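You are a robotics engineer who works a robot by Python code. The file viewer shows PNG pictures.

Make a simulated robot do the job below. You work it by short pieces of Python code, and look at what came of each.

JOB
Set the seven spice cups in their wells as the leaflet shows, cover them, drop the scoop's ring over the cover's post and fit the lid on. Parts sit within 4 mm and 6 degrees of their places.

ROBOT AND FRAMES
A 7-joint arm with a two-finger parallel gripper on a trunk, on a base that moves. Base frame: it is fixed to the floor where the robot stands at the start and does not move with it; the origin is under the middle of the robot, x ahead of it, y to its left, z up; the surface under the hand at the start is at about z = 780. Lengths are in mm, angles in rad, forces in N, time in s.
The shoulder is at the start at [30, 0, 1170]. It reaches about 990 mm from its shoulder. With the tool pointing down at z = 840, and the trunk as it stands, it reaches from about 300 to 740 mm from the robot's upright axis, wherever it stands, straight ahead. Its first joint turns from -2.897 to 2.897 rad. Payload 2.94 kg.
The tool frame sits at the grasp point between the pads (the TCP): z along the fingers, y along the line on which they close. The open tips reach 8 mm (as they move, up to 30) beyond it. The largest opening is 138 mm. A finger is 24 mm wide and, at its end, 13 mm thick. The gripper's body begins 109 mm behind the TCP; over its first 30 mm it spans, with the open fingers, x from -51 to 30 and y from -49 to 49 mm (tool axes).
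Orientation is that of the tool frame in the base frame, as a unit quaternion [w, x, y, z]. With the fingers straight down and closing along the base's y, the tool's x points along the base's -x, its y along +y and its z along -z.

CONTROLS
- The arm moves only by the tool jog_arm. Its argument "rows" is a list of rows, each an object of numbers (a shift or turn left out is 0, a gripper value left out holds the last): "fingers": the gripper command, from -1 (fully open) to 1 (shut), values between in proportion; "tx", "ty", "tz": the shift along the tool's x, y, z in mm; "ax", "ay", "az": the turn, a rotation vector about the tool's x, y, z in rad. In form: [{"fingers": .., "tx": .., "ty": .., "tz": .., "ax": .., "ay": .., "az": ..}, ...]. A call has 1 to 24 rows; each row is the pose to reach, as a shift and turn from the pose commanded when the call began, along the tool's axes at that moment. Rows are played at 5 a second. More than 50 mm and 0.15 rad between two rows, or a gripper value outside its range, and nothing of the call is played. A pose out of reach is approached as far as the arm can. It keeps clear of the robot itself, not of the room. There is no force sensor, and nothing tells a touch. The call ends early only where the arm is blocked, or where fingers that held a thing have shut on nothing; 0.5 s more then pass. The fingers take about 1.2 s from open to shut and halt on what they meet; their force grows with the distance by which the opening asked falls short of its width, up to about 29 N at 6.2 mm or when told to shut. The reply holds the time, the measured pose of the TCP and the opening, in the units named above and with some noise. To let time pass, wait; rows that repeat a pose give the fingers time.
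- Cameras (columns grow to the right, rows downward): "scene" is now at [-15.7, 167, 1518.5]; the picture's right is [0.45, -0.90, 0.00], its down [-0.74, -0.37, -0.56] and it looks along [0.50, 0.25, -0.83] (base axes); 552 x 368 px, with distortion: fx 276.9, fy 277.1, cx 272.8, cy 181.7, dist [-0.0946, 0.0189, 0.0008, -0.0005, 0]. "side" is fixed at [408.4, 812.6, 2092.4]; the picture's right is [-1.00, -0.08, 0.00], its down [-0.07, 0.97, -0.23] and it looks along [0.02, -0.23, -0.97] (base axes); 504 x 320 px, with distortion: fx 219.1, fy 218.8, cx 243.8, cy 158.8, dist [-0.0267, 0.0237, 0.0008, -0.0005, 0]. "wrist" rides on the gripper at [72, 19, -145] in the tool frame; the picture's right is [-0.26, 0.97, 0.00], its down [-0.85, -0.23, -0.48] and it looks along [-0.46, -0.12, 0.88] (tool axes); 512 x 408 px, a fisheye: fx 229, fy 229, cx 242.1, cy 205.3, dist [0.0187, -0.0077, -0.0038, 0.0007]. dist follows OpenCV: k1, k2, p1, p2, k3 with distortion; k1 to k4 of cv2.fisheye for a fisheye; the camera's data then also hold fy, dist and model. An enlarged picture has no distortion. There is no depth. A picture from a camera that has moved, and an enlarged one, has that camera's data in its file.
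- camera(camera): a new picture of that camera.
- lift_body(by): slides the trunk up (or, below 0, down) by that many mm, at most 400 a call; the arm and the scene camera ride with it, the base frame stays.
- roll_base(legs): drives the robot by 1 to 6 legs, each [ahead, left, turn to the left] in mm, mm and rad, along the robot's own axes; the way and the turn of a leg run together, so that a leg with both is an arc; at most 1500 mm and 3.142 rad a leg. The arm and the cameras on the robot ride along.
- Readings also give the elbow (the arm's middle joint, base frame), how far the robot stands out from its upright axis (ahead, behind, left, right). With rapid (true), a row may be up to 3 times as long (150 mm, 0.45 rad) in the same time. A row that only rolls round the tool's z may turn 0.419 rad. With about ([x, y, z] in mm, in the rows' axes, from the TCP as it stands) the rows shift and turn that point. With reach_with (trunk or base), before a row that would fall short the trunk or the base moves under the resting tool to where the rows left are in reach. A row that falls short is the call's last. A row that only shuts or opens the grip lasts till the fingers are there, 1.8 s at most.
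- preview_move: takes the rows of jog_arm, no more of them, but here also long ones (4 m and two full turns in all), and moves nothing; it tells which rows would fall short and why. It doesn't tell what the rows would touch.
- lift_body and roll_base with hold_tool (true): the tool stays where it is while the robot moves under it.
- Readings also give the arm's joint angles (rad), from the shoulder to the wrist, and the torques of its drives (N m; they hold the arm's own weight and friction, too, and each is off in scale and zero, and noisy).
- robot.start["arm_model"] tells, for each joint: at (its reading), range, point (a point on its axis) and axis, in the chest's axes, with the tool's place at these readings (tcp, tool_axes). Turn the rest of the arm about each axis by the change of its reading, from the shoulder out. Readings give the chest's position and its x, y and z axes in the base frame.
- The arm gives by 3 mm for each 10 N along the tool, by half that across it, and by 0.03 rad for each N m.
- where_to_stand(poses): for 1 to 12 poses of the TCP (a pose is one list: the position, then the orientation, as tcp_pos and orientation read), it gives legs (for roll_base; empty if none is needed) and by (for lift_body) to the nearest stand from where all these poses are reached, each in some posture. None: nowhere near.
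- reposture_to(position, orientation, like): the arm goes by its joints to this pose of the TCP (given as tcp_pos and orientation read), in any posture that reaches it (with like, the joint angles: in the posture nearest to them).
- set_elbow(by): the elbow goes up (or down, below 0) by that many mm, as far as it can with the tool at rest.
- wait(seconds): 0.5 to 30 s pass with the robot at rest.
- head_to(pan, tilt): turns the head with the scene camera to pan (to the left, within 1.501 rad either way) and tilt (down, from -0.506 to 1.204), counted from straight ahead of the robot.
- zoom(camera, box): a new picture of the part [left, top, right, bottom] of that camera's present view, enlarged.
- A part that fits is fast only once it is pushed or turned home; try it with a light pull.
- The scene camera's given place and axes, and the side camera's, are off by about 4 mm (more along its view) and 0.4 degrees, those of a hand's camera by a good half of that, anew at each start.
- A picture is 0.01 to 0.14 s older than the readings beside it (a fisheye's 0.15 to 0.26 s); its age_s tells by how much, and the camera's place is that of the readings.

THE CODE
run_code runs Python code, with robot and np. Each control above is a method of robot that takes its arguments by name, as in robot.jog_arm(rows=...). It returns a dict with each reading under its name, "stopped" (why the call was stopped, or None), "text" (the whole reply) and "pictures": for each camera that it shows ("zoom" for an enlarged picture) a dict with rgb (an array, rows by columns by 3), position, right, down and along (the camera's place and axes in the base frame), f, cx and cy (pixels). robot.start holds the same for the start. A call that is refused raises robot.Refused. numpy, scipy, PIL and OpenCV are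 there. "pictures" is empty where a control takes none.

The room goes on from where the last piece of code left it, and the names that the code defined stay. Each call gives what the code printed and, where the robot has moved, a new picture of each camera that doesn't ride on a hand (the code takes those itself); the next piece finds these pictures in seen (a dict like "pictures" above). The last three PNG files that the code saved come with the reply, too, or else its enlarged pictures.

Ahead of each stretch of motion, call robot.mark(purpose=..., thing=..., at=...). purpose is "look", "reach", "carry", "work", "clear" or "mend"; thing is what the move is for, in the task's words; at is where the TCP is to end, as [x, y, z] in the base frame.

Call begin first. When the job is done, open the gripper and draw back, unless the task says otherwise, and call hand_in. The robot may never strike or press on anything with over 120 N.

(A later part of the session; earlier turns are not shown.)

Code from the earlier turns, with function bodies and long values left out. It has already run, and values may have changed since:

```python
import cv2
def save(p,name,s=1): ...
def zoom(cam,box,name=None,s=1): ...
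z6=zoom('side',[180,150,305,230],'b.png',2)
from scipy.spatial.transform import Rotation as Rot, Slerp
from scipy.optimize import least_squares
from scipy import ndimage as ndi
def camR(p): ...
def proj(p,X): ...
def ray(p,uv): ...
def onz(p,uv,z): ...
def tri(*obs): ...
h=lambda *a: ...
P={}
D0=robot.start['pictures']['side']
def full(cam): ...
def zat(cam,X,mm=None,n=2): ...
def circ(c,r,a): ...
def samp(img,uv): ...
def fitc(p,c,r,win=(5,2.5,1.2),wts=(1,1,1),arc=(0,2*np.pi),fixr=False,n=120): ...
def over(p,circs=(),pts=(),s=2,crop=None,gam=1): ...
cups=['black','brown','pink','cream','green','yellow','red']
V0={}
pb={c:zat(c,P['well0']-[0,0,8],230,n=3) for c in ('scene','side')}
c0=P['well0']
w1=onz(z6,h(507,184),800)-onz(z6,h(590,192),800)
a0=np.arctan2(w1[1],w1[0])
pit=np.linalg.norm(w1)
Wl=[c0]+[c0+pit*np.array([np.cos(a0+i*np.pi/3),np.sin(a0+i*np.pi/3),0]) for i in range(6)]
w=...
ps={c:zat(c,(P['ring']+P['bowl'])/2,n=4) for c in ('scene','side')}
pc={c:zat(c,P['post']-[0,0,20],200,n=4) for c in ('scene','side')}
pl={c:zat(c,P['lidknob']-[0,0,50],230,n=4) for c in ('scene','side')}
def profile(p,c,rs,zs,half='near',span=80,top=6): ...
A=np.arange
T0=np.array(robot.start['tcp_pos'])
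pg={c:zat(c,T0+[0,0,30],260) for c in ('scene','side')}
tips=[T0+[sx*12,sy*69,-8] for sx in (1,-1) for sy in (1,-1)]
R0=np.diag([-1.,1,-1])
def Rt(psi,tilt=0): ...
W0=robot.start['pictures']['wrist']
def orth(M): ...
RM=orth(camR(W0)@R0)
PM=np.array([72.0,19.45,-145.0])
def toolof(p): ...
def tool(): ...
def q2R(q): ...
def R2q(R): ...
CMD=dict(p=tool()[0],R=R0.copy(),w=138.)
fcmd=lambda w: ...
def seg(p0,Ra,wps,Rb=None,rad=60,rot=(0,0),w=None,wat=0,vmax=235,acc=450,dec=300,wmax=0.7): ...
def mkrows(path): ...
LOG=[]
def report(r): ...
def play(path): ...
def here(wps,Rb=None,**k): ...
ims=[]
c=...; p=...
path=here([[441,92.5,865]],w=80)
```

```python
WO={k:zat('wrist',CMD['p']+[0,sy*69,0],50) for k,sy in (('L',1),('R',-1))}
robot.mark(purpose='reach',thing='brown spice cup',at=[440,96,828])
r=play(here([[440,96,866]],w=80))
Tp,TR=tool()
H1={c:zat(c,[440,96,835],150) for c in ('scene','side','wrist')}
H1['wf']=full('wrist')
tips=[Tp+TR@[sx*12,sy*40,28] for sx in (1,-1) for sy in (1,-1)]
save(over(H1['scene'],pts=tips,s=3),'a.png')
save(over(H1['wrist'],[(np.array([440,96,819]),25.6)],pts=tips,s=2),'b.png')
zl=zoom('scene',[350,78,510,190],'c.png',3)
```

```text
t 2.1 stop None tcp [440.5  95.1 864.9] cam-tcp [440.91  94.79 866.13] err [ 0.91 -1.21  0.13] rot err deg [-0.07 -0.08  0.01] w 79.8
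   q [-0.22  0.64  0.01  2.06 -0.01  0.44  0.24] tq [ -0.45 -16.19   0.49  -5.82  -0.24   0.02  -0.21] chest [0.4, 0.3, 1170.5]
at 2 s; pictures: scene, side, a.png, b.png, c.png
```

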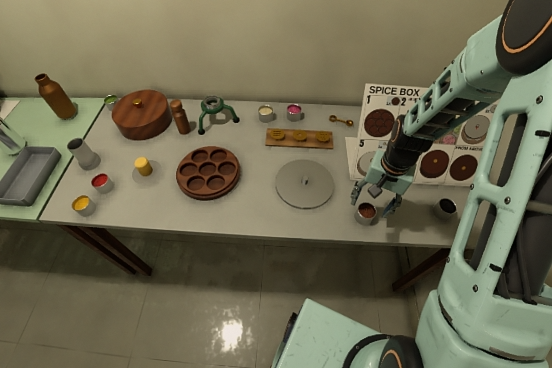

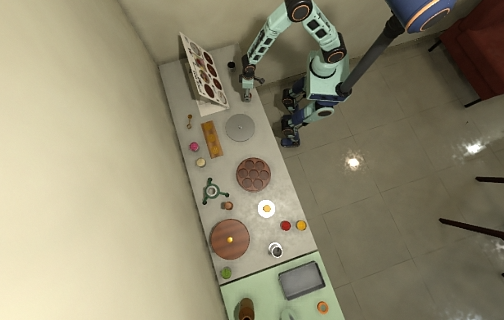

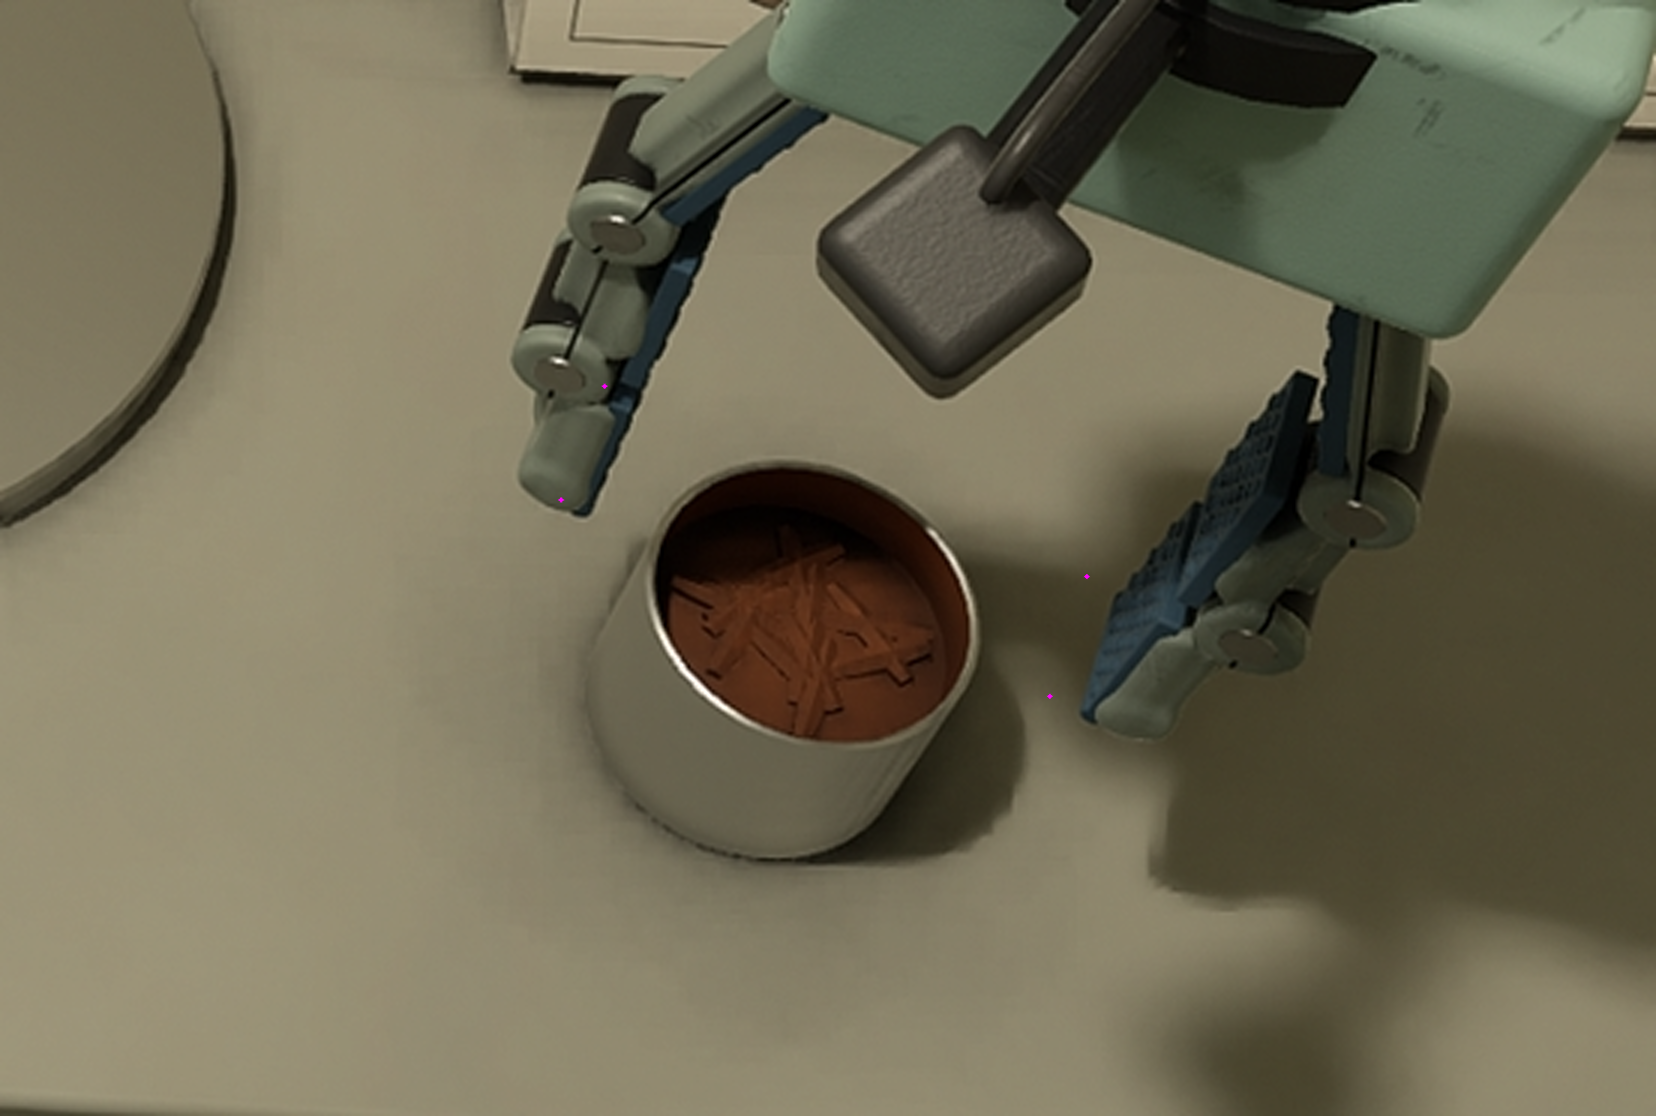

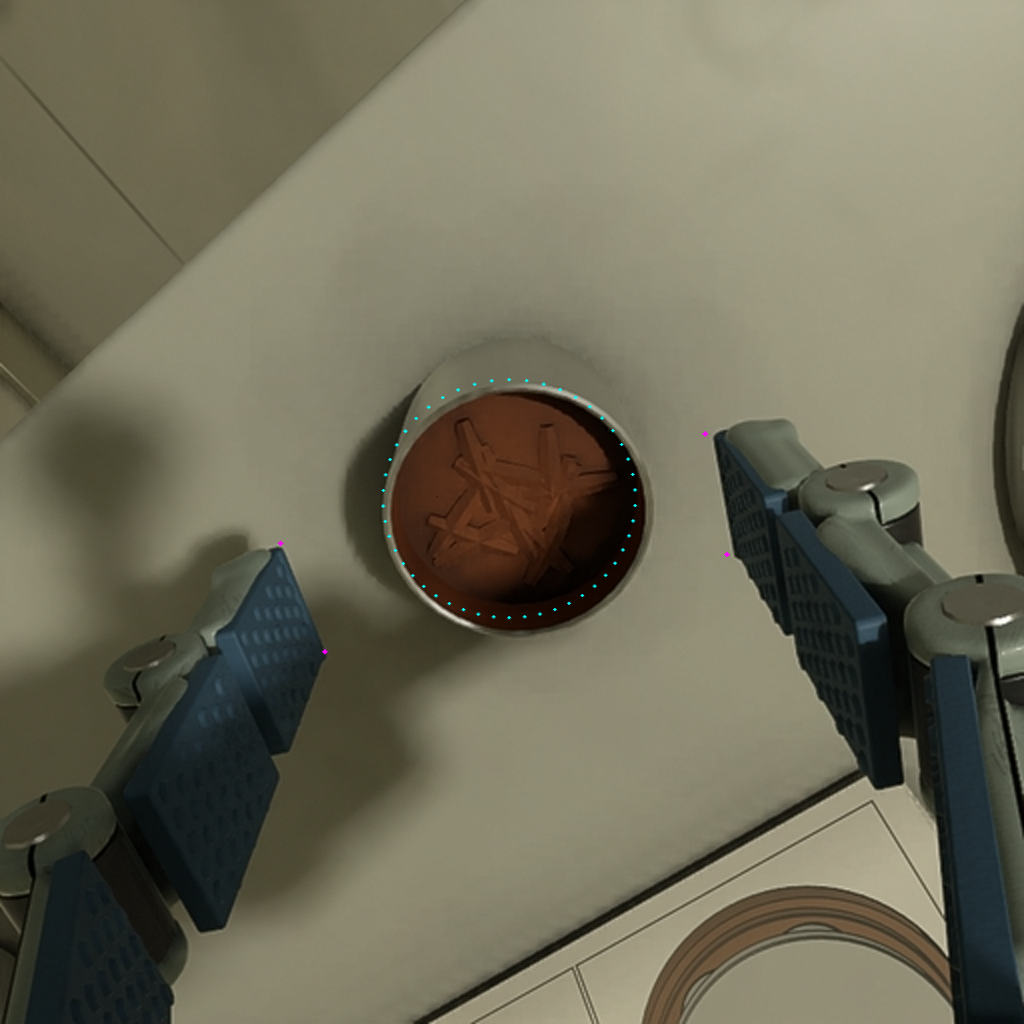

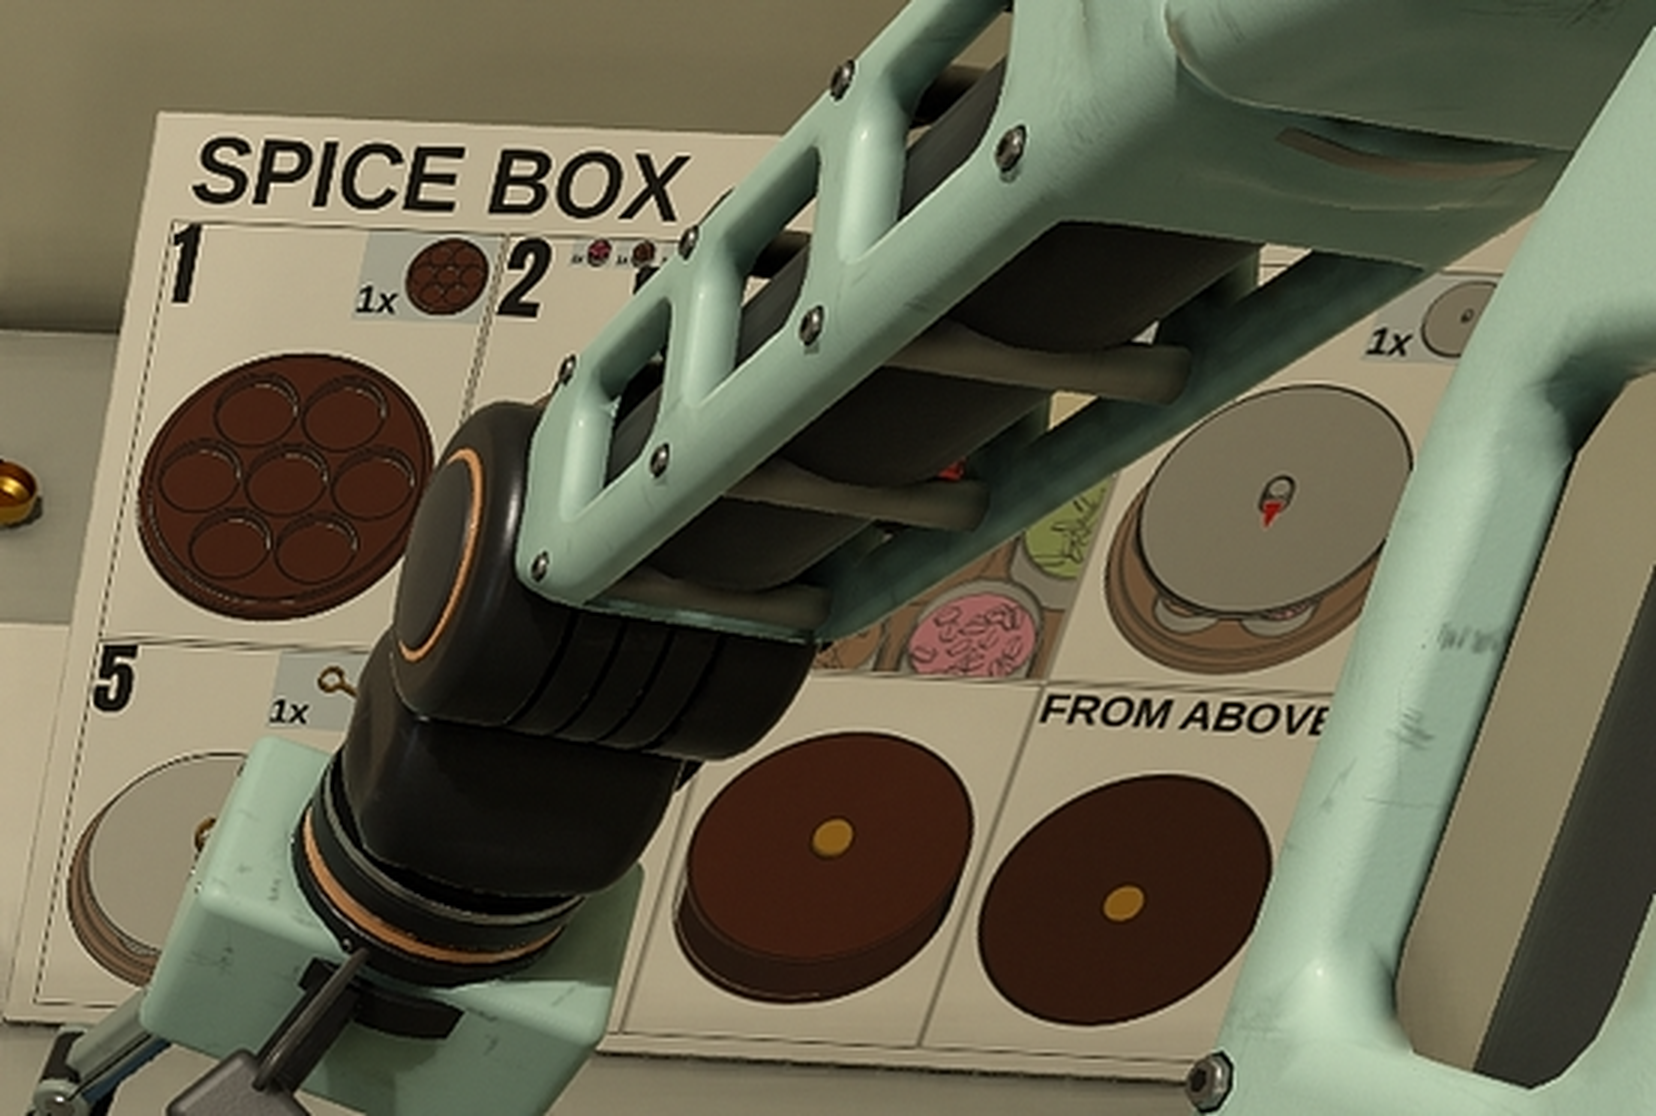

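```python
CAL={c:np.zeros(6) for c in ('scene','side','wrist')}
def cor(p,cam=None,cal=None):
    cam=cam or p['cam']; d=(cal or CAL)[cam]; q=dict(p); R=orth(camR(p))
    q['position']=np.asarray(p['position'])+R.T@d[:3]
    R2=Rot.from_rotvec(np.radians(d[3:])).as_matrix()@R
    q['right'],q['down'],q['along']=R2; q['raw']=p
    return q
# wrist circle fits
CAL['wrist'][:]=[-1,0,0,0,0,0]
OBS=[]  # (object, radius key, raw picture, uv, stop)
for (k,cam),(p,f) in V0.items():
    if f is None or k in('cover','lid','knob'): continue
    if k=='cream' and cam=='side': continue
    OBS.append((k,p,f['uv'],0))
ims=[]
def wfit(k,p,c,r,stop,win,**kw):
    f=fitc(cor(p),c,r,win=win,**kw); print(k,p['cam'],f['c'],round(f['r'],2),round(f['inl'],2),round(f['rms'],2))
    OBS.append((k,p,f['uv'],stop)); return f
for k,p,c,r,st,win,kw in (('brown',V0['brown','wrist'][0],[442,96.5,815.6],25.6,0,(3,1.5,1),{}),('post',V0['post','wrist'][0],[474.5,304.5,806.3],8,0,(1.2,.8,.5),{}),('brown',H1['wrist'],[442.5,96.5,819],25.8,1,(2,1,.6),{})):
    f=wfit(k,p,c,r,st,win,**kw); ims.append(over(cor(p),[(f['c'],f['r'])],s=2,crop=(f['c'],600)))
p=V0['w0','wrist'][0]; cc=onz(cor(p),np.array([(1250-768)/1.5,(1322-768)/1.5]),800); print(cc); cs=[]
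for i in range(7):
    c=V0['w%d'%i,'side'][1]['c']-V0['w0','side'][1]['c']+cc
    f=wfit('w%d'%i,p,c,28.4,0,(3,1.5,1)); cs.append((f['c'],f['r']))
ims.append(over(cor(p),cs,s=2,crop=(cc,600)))
save(np.vstack([np.hstack(ims[:2]),np.hstack(ims[2:])]),'a.png')
u2=lambda x,y:(np.array([x,y])+.5)/2-.5
u3=lambda x,y:(np.array([x,y])+.5)/3-.5
W0['cam']='wrist'
FO=[]
def addf(p,stop,w,u,d):
    for (n,s),xy in d.items(): FO.append((p,stop,w,n,s,u(*xy)))
addf(H1['wrist'],1,79.9,u2,{('d',-1):(148,655),('d',1):(856,476),('p',-1):(37,823),('p',1):(983,601),('n',-1):(280,548),('n',1):(714,433),('f',-1):(326,654),('f',1):(734,553)})
addf(H1['scene'],1,79.9,u3,{('d',-1):(1250,648),('d',1):(560,377),('p',-1):(1354,521),('p',1):(618,234),('n',-1):(1080,716),('n',1):(589,517)})
addf(W0,0,137.8,u3,{('d',1):(1118,518),('p',-1):(278,820),('p',1):(1243,606),('n',-1):(463,614),('n',1):(998,476)})
addf(pg['scene'],0,137.8,u2,{('d',-1):(838,527),('d',1):(253,325),('p',-1):(912,437),('p',1):(281,227)})
STOP={0:toolof(W0),1:toolof(H1['wrist'])}
OBJ={k:V0[k,'scene'][1]['c'][:2].copy() for k in cups+['post']}; OBJ['box']=P['well0'][:2].copy()
G=dict(zc=818.,zw=803.,zp=809.,a=-1.5,pit=62.6,rc=25.6,rw=28.35,rws=29.6,rp=8.,hx=11.,hy=12.,hd=22.,hp=52.,e0=8.,e1=28.,px=11.5,py=0.3)
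def bundle():
    gk=list(G); ok=list(OBJ); sk=sorted({o[3] for o in OBS}|{o[1] for o in FO})
    x0=np.r_[np.concatenate([CAL[c] for c in CAL]),[G[k] for k in gk],np.concatenate([OBJ[k] for k in ok]),np.zeros(6*len(sk))]
    def un(x):
        cal={c:x[6*i:6*i+6] for i,c in enumerate(CAL)}; j=18
        g=dict(zip(gk,x[j:j+len(gk)])); j+=len(gk)
        ob={k:x[j+2*i:j+2*i+2] for i,k in enumerate(ok)}; j+=2*len(ok)
        return cal,g,ob,{k:x[j+6*i:j+6*i+6] for i,k in enumerate(sk)}
    def res(x,det=False):
        cal,g,ob,sn=un(x); out=[]
        def cp(p,st):
            q=cor(p,cal=cal)
            if p['cam']=='wrist':
                dR=Rot.from_rotvec(np.radians(sn[st][3:])).as_matrix(); t=toolof(p)[0]
                q['position']=t+dR@(q['position']-t)+sn[st][:3]
                for k in('right','down','along'): q[k]=dR@q[k]
            return q
        for k,p,uv,st in OBS:
            if k[0]=='w':
                i=int(k[1]); a=np.radians(g['a']+60*(i-1)); c=ob['box']+(g['pit']*np.array([np.cos(a),np.sin(a)]) if i else 0)
                z,r=(g['zw']+1.4,g['rws']) if (p['cam']=='side' or k[-1]=='o') else (g['zw'],g['rw'])
            elif k=='post': c,z,r=ob[k],g['zp'],g['rp']
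            else: c,z,r=ob[k],g['zc'],g['rc']
            X=onz(cp(p,st),uv,z); e=np.linalg.norm(X[:,:2]-c,axis=1)-r
            out.append(e/np.sqrt(len(e))/0.1)
            if det and np.sqrt((e**2).mean())>.3: print('  ',k,p['cam'],st,'rms %.2f'%np.sqrt((e**2).mean()))
        for p,st,w,n,s,uv in FO:
            e=g['e0'] if w>130 else g['e1']
            L={'d':[g['hx'],s*(w/2+g['hy']),e-g['hd']],'p':[g['hx'],s*(w/2+g['hy']),e-g['hp']],'n':[g['px'],s*(w/2+g['py']),e-.3],'f':[-g['px'],s*(w/2+g['py']),e-.3]}[n]
            t,R=STOP[st]; X=t+sn[st][:3]+Rot.from_rotvec(np.radians(sn[st][3:])).apply(R@L); q=cp(p,st)
            e=np.cross(ray(q,uv),X-q['position']); out.append(e/0.4)
            if det and np.linalg.norm(e)>.8: print('  F',p['cam'],st,n,s,e)
        for c in cal: out.append(cal[c]/(np.array([3,3,5,.3,.3,.3])*(0.6 if c=='wrist' else 1)))
        for k in sn: out.append(sn[k]/[.4,.4,.4,.04,.04,.04])
        out.append([(g['e0']-8)/.4])
        return np.concatenate(out)
    o=least_squares(res,x0,method='lm'); cal,g,ob,sn=un(o.x); res(o.x,True)
    sd=un(np.sqrt(np.diag(np.linalg.pinv(o.jac.T@o.jac))))
    CAL.update(cal); G.update(g); OBJ.update(ob)
    print(CAL); print({k:(round(float(v),2),round(float(sd[1][k]),2)) for k,v in G.items()}); print({k:(v,sd[2][k]) for k,v in OBJ.items()}); print(sn)
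bundle()
```

```text
brown wrist [442.84  96.66 815.6 ] 25.98 1.0 0.1
post wrist [474.83 306.41 806.3 ] 8.15 1.0 0.03
brown wrist [442.86  96.16 819.  ] 26.06 0.99 0.14
[369.51 609.37 800.  ]
w0 wrist [367.38 608.74 800.  ] 28.42 0.98 0.18
w1 wrist [430.72 607.17 800.  ] 28.45 0.97 0.23
w2 wrist [400.44 662.87 800.  ] 28.41 0.99 0.22
w3 wrist [337.08 664.35 800.  ] 28.38 0.94 0.16
w4 wrist [304.05 610.13 800.  ] 28.44 0.98 0.16
w5 wrist [334.38 554.44 800.  ] 28.52 0.93 0.19
w6 wrist [397.74 553.07 800.  ] 28.54 0.93 0.22
  F wrist 0 d 1 [0.82 0.47 0.68]
  F scene 0 p 1 [-0.76 -0.16 -0.83]
{'scene': array([-3.46, -2.34,  3.76, -0.06, -0.  ,  0.09]), 'side': array([-0.71,  1.12,  5.47, -0.16,  0.05,  0.09]), 'wrist': array([-0.59,  0.42,  2.82, -0.09,  0.1 , -0.15])}
{'zc': (820.74, 1.12), 'zw': (806.26, 1.15), 'zp': (812.43, 1.15), 'a': (-1.54, 0.09), 'pit': (61.99, 0.16), 'rc': (25.4, 0.07), 'rw': (27.93, 0.08), 'rws': (29.32, 0.08), 'rp': (7.91, 0.06), 'hx': (12.56, 0.45), 'hy': (13.92, 0.23), 'hd': (36.06, 0.82), 'hp': (76.0, 0.77), 'e0': (7.93, 0.39), 'e1': (26.65, 0.55), 'px': (11.65, 0.19), 'py': (-0.02, 0.24)}
{'black': (array([ 566.  , -121.86]), array([0.8 , 0.71])), 'brown': (array([442.26,  96.49]), array([0.54, 0.32])), 'pink': (array([740.51, 458.83]), array([1.16, 1.03])), 'cream': (array([687.57, 551.91]), array([1.12, 1.22])), 'green': (array([ 478.07, 1145.02]), array([1.52, 2.66])), 'yellow': (array([ 82.63, 867.78]), array([1.4 , 1.97])), 'red': (array([170.6 , 875.85]), array([1.29, 1.97])), 'post': (array([473.75, 301.78]), array([0.63, 0.57])), 'box': (array([369.69, 598.04]), array([0.84, 1.25]))}
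{0: array([ 0.2 , -0.31,  0.18, -0.03, -0.01,  0.  ]), 1: array([-0.22,  0.22, -0.14, -0.  ,  0.01, -0.  ])}
at 2 s; pictures: a.png
```

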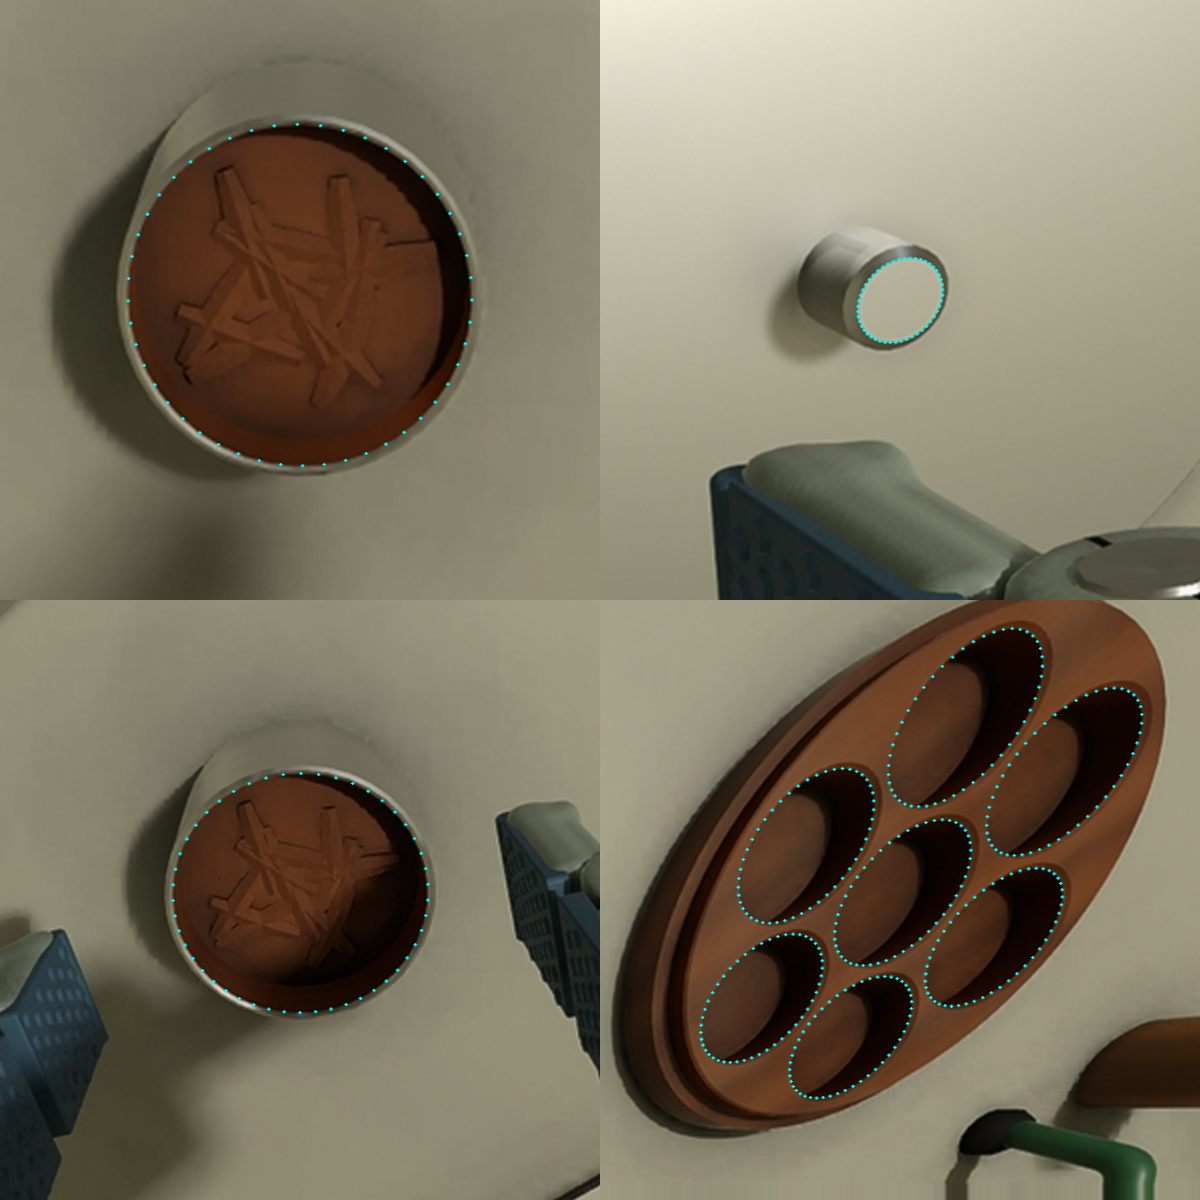

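```python
ext=lambda w: 30-68+np.sqrt(68**2-(w/2-19)**2)
def well(i):
    a=np.radians(G['a']+60*(i-1)); return np.r_[OBJ['box']+(G['pit']*np.array([np.cos(a),np.sin(a)]) if i else 0),G['zw']]
def grip(path,w): return path+[(path[-1][0],path[-1][1],w)]
print(profile(cor(V0['w0','wrist'][0]),well(0),A(27.9,28.05,.1),A(778,800,.2),'far',50,2),profile(cor(pb['scene']),well(0),A(27.9,28.05,.1),A(778,800,.2),'far',40,2))
print(profile(cor(H1['scene']),OBJ['brown'],A(25,29,.1),A(772,790,.2),'near',85,3))
g=np.array([441.8,97.2,833.3])
r=play(grip(here([g]),45))
GB={c:zat(c,[442,96.5,821],110) for c in ('scene','wrist')}
t=np.r_[well(4)[:2],869]
robot.mark(purpose='carry',thing='brown spice cup',at=[t[0],t[1],844])
path=here([[g[0],g[1],895],[t[0],t[1],895],t],Rt(55),rad=[(40,70),(70,24)],rot=(25,30))
print(len(path),robot.preview_move(rows=mkrows(path))['text'])
assert 48<r['gripper_width']<56
r=play(path)
Tp,TR=tool(); rim=Tp+TR@[0,0,12.4]
H2={c:zat(c,rim-[0,0,25],230) for c in ('scene','side','wrist')}
cs=[(rim,25.4),(rim-[0,0,41.5],27)]+[(well(i),28) for i in range(7)]
save(over(cor(H2['scene']),cs,s=2),'a.png'); save(over(cor(H2['wrist']),cs,s=2),'b.png')
zl=zoom('scene',[355,80,510,185],'c.png',3)
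```

```text
[(789.4, 27.9, 5.6), (798.6, 28.0, 1.9)] [(790.0, 27.9, 7.0), (795.2, 27.9, 2.4)]
[(777.2, 26.2, 5.3), (781.2, 27.0, 5.1), (781.8, 28.9, 4.6)]
t 3.9 stop None tcp [442.8  95.7 834.6] cam-tcp [441.56  95.72 834.27] err [-0.24 -1.48  0.97] rot err deg [0.02 0.02 0.02] w 54.0
   q [-0.22  0.72  0.01  2.05 -0.01  0.38  0.24] tq [ -0.26 -17.21   0.86  -5.37  -0.2    0.13  -0.28] chest [0.4, 0.3, 1170.5]
16 every row is in reach
t 7.5 stop None tcp [306.  598.9 869.9] cam-tcp [306.34 598.67 869.63] err [-1.39 -1.03  0.63] rot err deg [0.04 0.11 0.14] w 53.4
   q [-1.04  1.15  0.22  0.96 -0.23  1.05  0.28] tq [ -0.07 -24.93   2.3  -10.51  -0.22   0.15  -0.21] chest [0.5, 0.4, 1170.5]
at 8 s; pictures: scene, side, a.png, b.png, c.png
```

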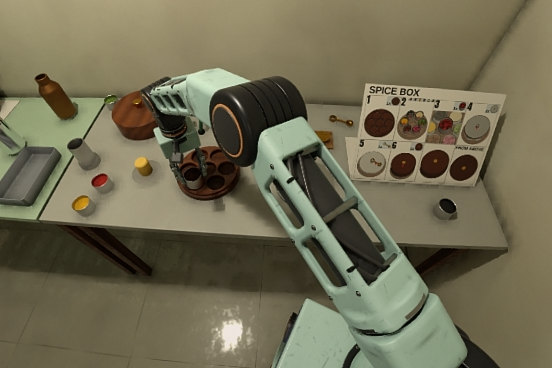

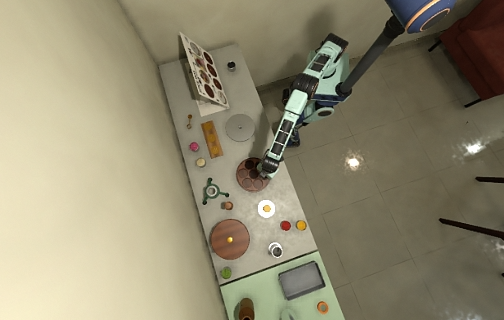

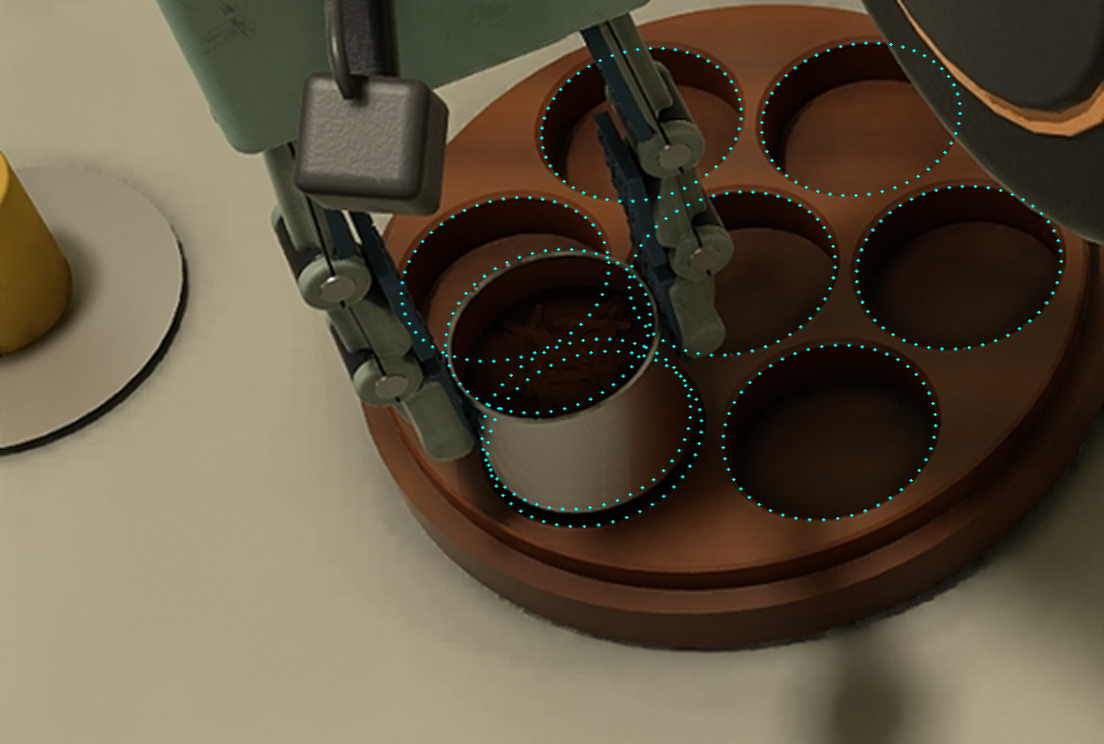

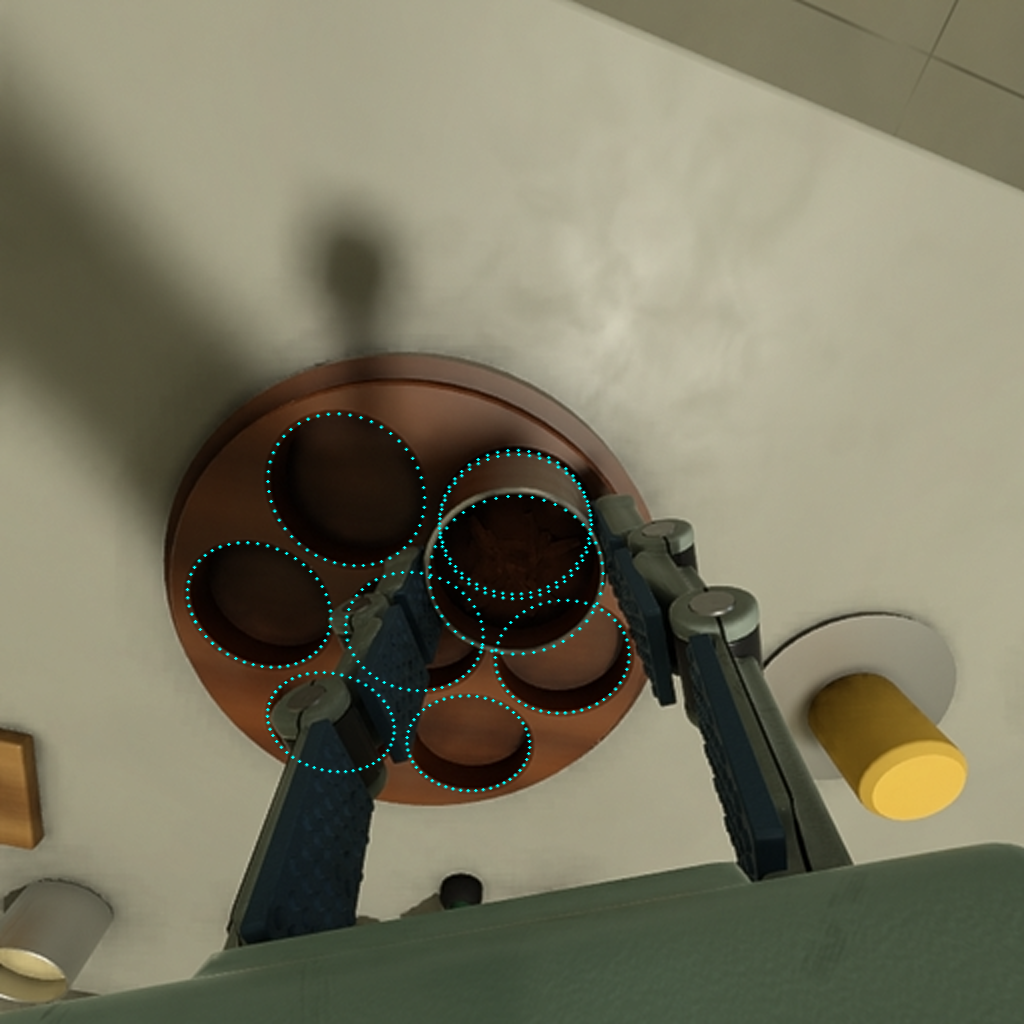

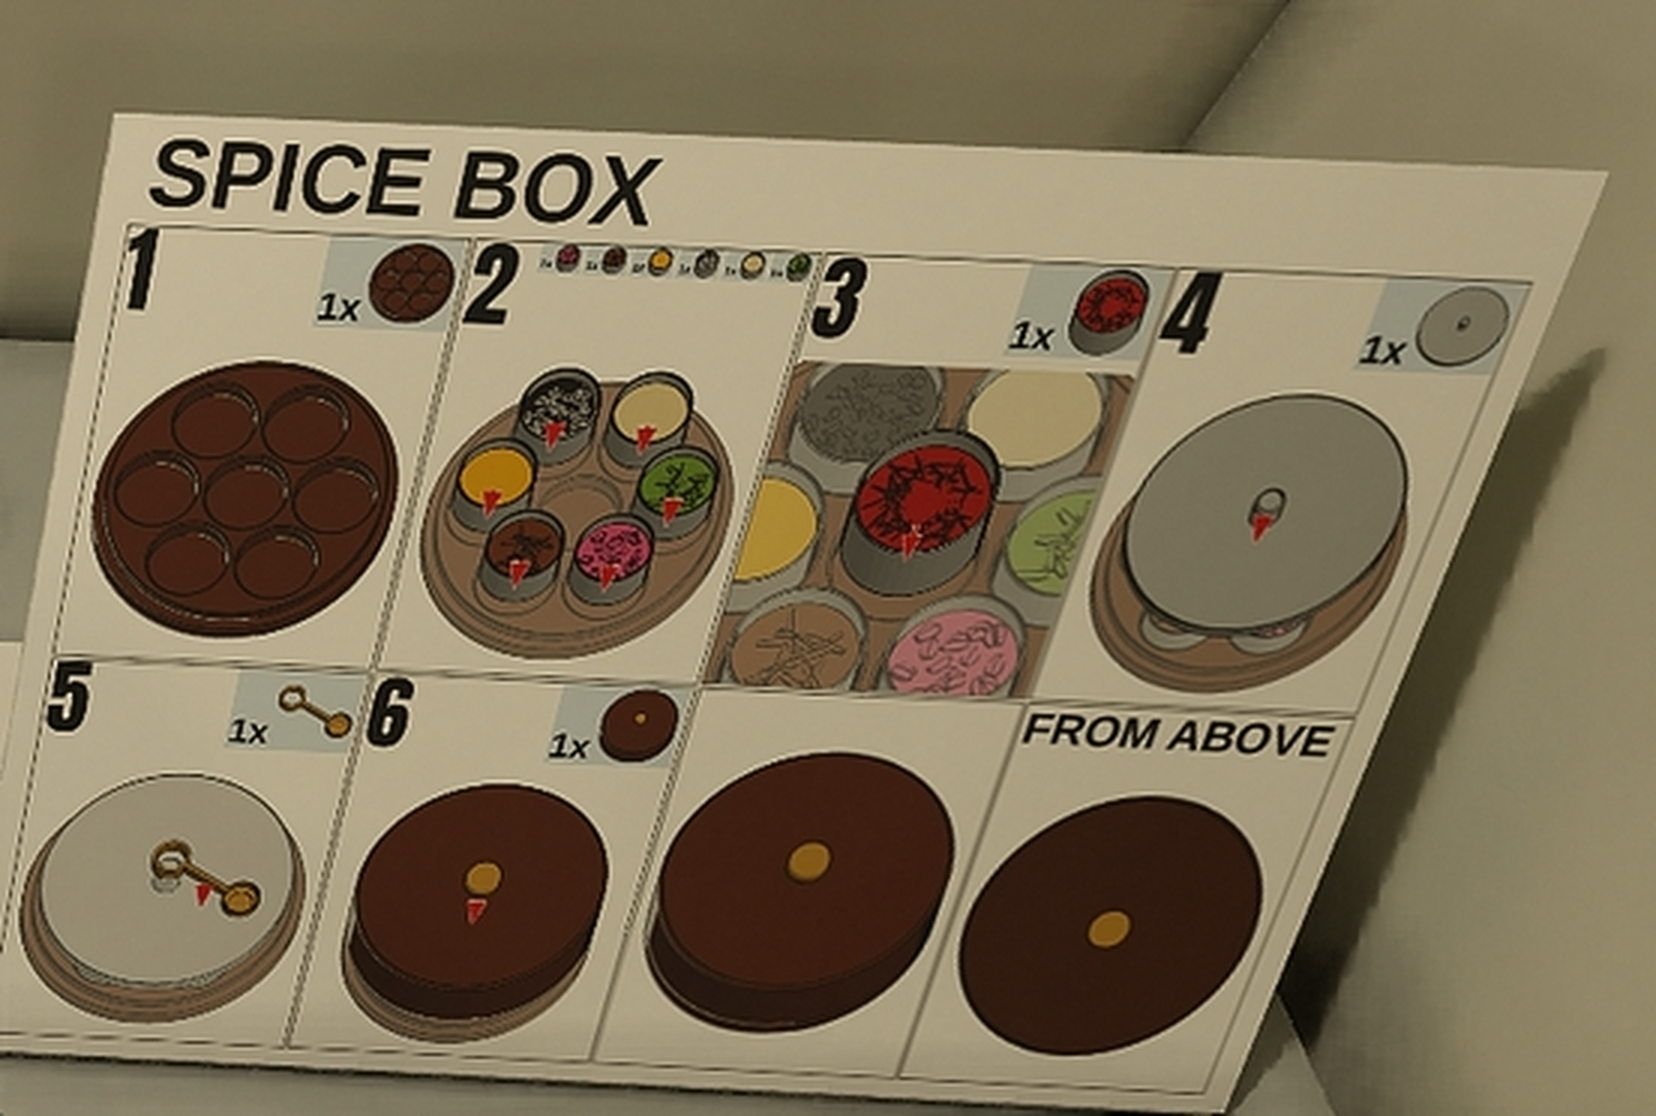

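```python
STOP[2]=toolof(H2['wrist'])
for i in (5,6,2):
    wfit('w%d'%i,zat('wrist',well(i),75),well(i),28,2,(1.2,.8,.5))
addf(H2['wrist'],2,53.6,u2,{})
bundle()
def rimfit(rim,cams=('scene','wrist'),r=25.4,wts=(1,1,1),name='a.png',win=(1.5,.8,.5)):
    o=[]; ims=[]
    for cam in cams:
        p=cor(zat(cam,rim,110)); f=fitc(p,rim,r,win=win,wts=wts); o.append((p,proj(p,f['c'])))
        cpos=np.asarray(p['position']); mono=cpos+(f['c']-cpos)*r/f['r']
        print(cam,f['c'],'r %.2f inl %.2f rms %.2f'%(f['r'],f['inl'],f['rms']),'mono',mono)
        ims.append(over(p,[(f['c'],f['r'])],s=1.5 if cam=='wrist' else 3,crop=(f['c'],750),gam=.7))
    save(np.hstack(ims),name)
    if len(o)>1:
        X,e=tri(*o); print('rim',X,e); return X
    return f['c']
X=rimfit(rim)
print('in tool',TR.T@(X-Tp),'to well',well(4)-X)
p=cor(zat('scene',rim)); print(profile(p,X,A(25,29,.1),A(810,822,.2),'near',75,3))
```

```text
w5 wrist [336.68 545.84 806.26] 27.83 1.0 0.09
w6 wrist [398.05 544.24 806.26] 28.04 0.98 0.22
w2 wrist [401.04 651.13 806.26] 28.05 0.91 0.19
  F wrist 0 d 1 [0.8  0.46 0.66]
  F scene 0 p 1 [-0.77 -0.2  -0.84]
{'scene': array([-3.53, -2.09,  3.06, -0.06,  0.02,  0.12]), 'side': array([-0.42,  1.82,  4.15, -0.16,  0.06,  0.13]), 'wrist': array([-0.6 ,  0.43,  2.65, -0.1 ,  0.1 , -0.12])}
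{'zc': (820.24, 0.95), 'zw': (805.74, 0.95), 'zp': (811.92, 0.97), 'a': (-1.51, 0.06), 'pit': (62.05, 0.08), 'rc': (25.44, 0.04), 'rw': (27.99, 0.04), 'rws': (29.36, 0.05), 'rp': (7.92, 0.06), 'hx': (12.59, 0.44), 'hy': (14.0, 0.18), 'hd': (36.07, 0.81), 'hp': (76.08, 0.75), 'e0': (7.94, 0.39), 'e1': (26.74, 0.52), 'px': (11.67, 0.18), 'py': (0.03, 0.21)}
{'black': (array([ 566.35, -122.1 ]), array([0.7 , 0.53])), 'brown': (array([442.3 ,  96.45]), array([0.51, 0.31])), 'pink': (array([740.7 , 459.47]), array([0.75, 0.51])), 'cream': (array([687.64, 552.63]), array([0.73, 0.56])), 'green': (array([ 477.49, 1146.36]), array([0.87, 1.13])), 'yellow': (array([ 81.71, 868.53]), array([0.66, 0.81])), 'red': (array([169.79, 876.67]), array([0.64, 0.81])), 'post': (array([473.71, 302.03]), array([0.51, 0.3 ])), 'box': (array([369.32, 598.62]), array([0.49, 0.49]))}
{0: array([ 0.18, -0.31,  0.1 , -0.03, -0.01,  0.01]), 1: array([-0.29,  0.21, -0.28, -0.  ,  0.01,  0.  ]), 2: array([ 0.1 , -0.  ,  0.21, -0.01,  0.  , -0.  ])}
scene [304.74 596.88 857.23] r 25.31 inl 0.97 rms 0.17 mono [305.81 598.31 855.01]
wrist [305.65 597.75 857.23] r 25.12 inl 1.00 rms 0.07 mono [306.25 598.26 855.52]
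rim [306.42 598.71 854.3 ] [0.3, 0.3]
in tool [-0.08 -0.08 15.33] to well [  0.87   1.54 -48.56]
[(813.6, 27.2, 7.7), (810.0, 28.9, 4.6), (821.8, 25.0, 2.3)]
at 8 s; pictures: a.png
```

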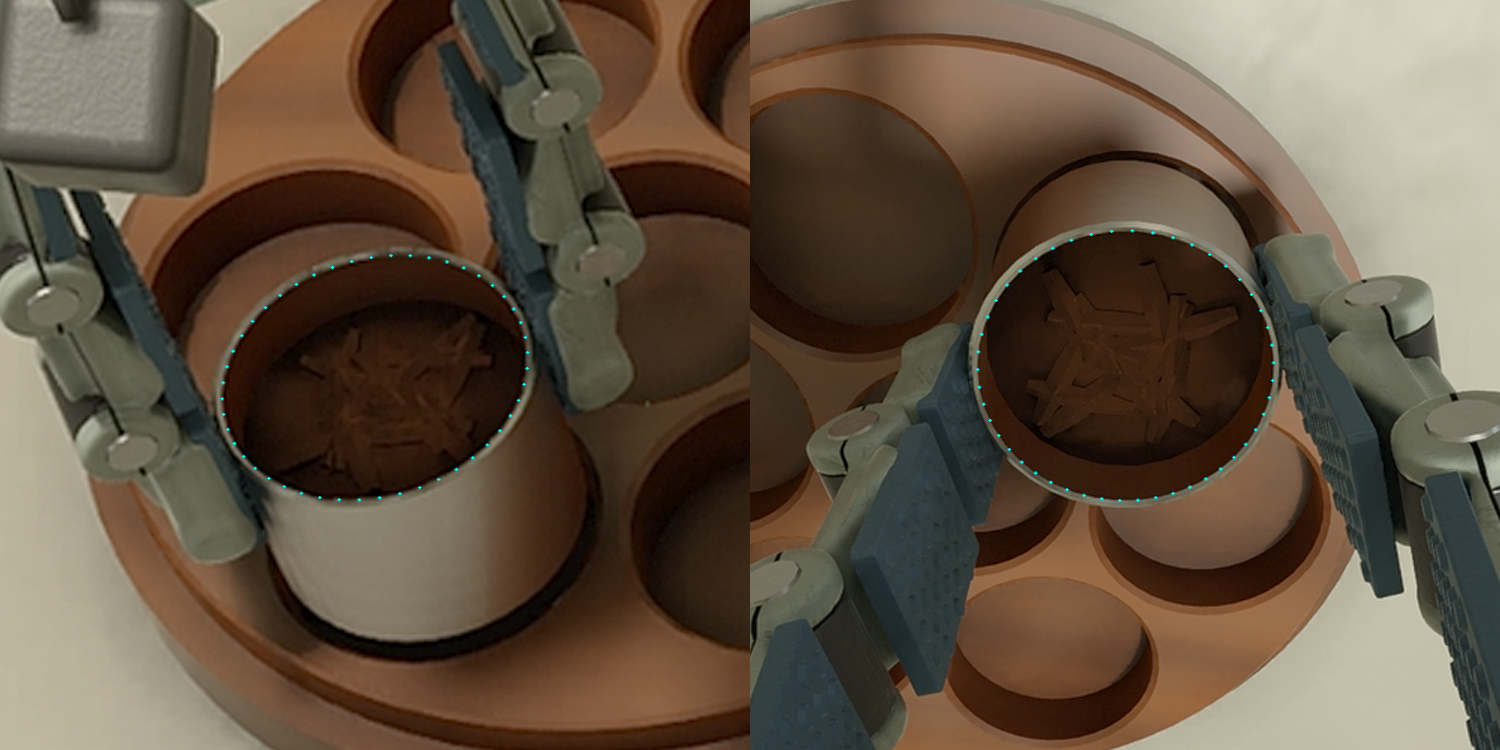

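```python
c=CMD['p']+[0.9,1.5,0]
r=play(here([c-[0,0,3],c-[0,0,26]],rad=2,vmax=45))
Tp,TR=tool(); X=rimfit(Tp+TR@[0,0,15]); print('in tool',TR.T@(X-Tp),'to well',well(4)-X)
for i in (5,6):
    f=fitc(cor(zat('scene',well(i))),well(i),28,win=(2,1,.5)); print(i,f['c']-well(i),f['r'])
D=cor(D0,'side')
e=[]
for X0 in ([480,-200,780],[50,830,780]):
    p=cor(zat('side',np.array(X0,float))); e.append(over(p,pts=[np.array(X0,float)],s=1.5))
save(np.hstack(e),'b.png')
```

```text
t 8.5 stop None tcp [307.5 603.  847. ] cam-tcp [308.46 602.28 846.65] err [-0.16  1.08  3.65] rot err deg [0.15 0.08 0.08] w 53.4
   q [-1.04  1.2   0.21  0.93 -0.23  1.03  0.28] tq [ -0.57 -20.43   1.43  -7.91  -0.28   0.02  -0.23] chest [-0.9, 0.0, 1170.7]
scene [308.   600.67 831.65] r 25.55 inl 1.00 rms 0.17 mono [306.05 598.08 835.78]
wrist [308.69 602.18 831.65] r 25.56 inl 1.00 rms 0.08 mono [308.34 601.89 832.63]
rim [310.29 603.63 826.9 ] [0.1, 0.1]
in tool [-2.12 -0.78 19.74] to well [ -3.    -3.38 -21.17]
5 [0.19 0.01 0.  ] 28.08775494729983
6 [ 0.1  -0.14  0.  ] 28.175360026887112
at 9 s; pictures: scene, side, a.png, b.png
```

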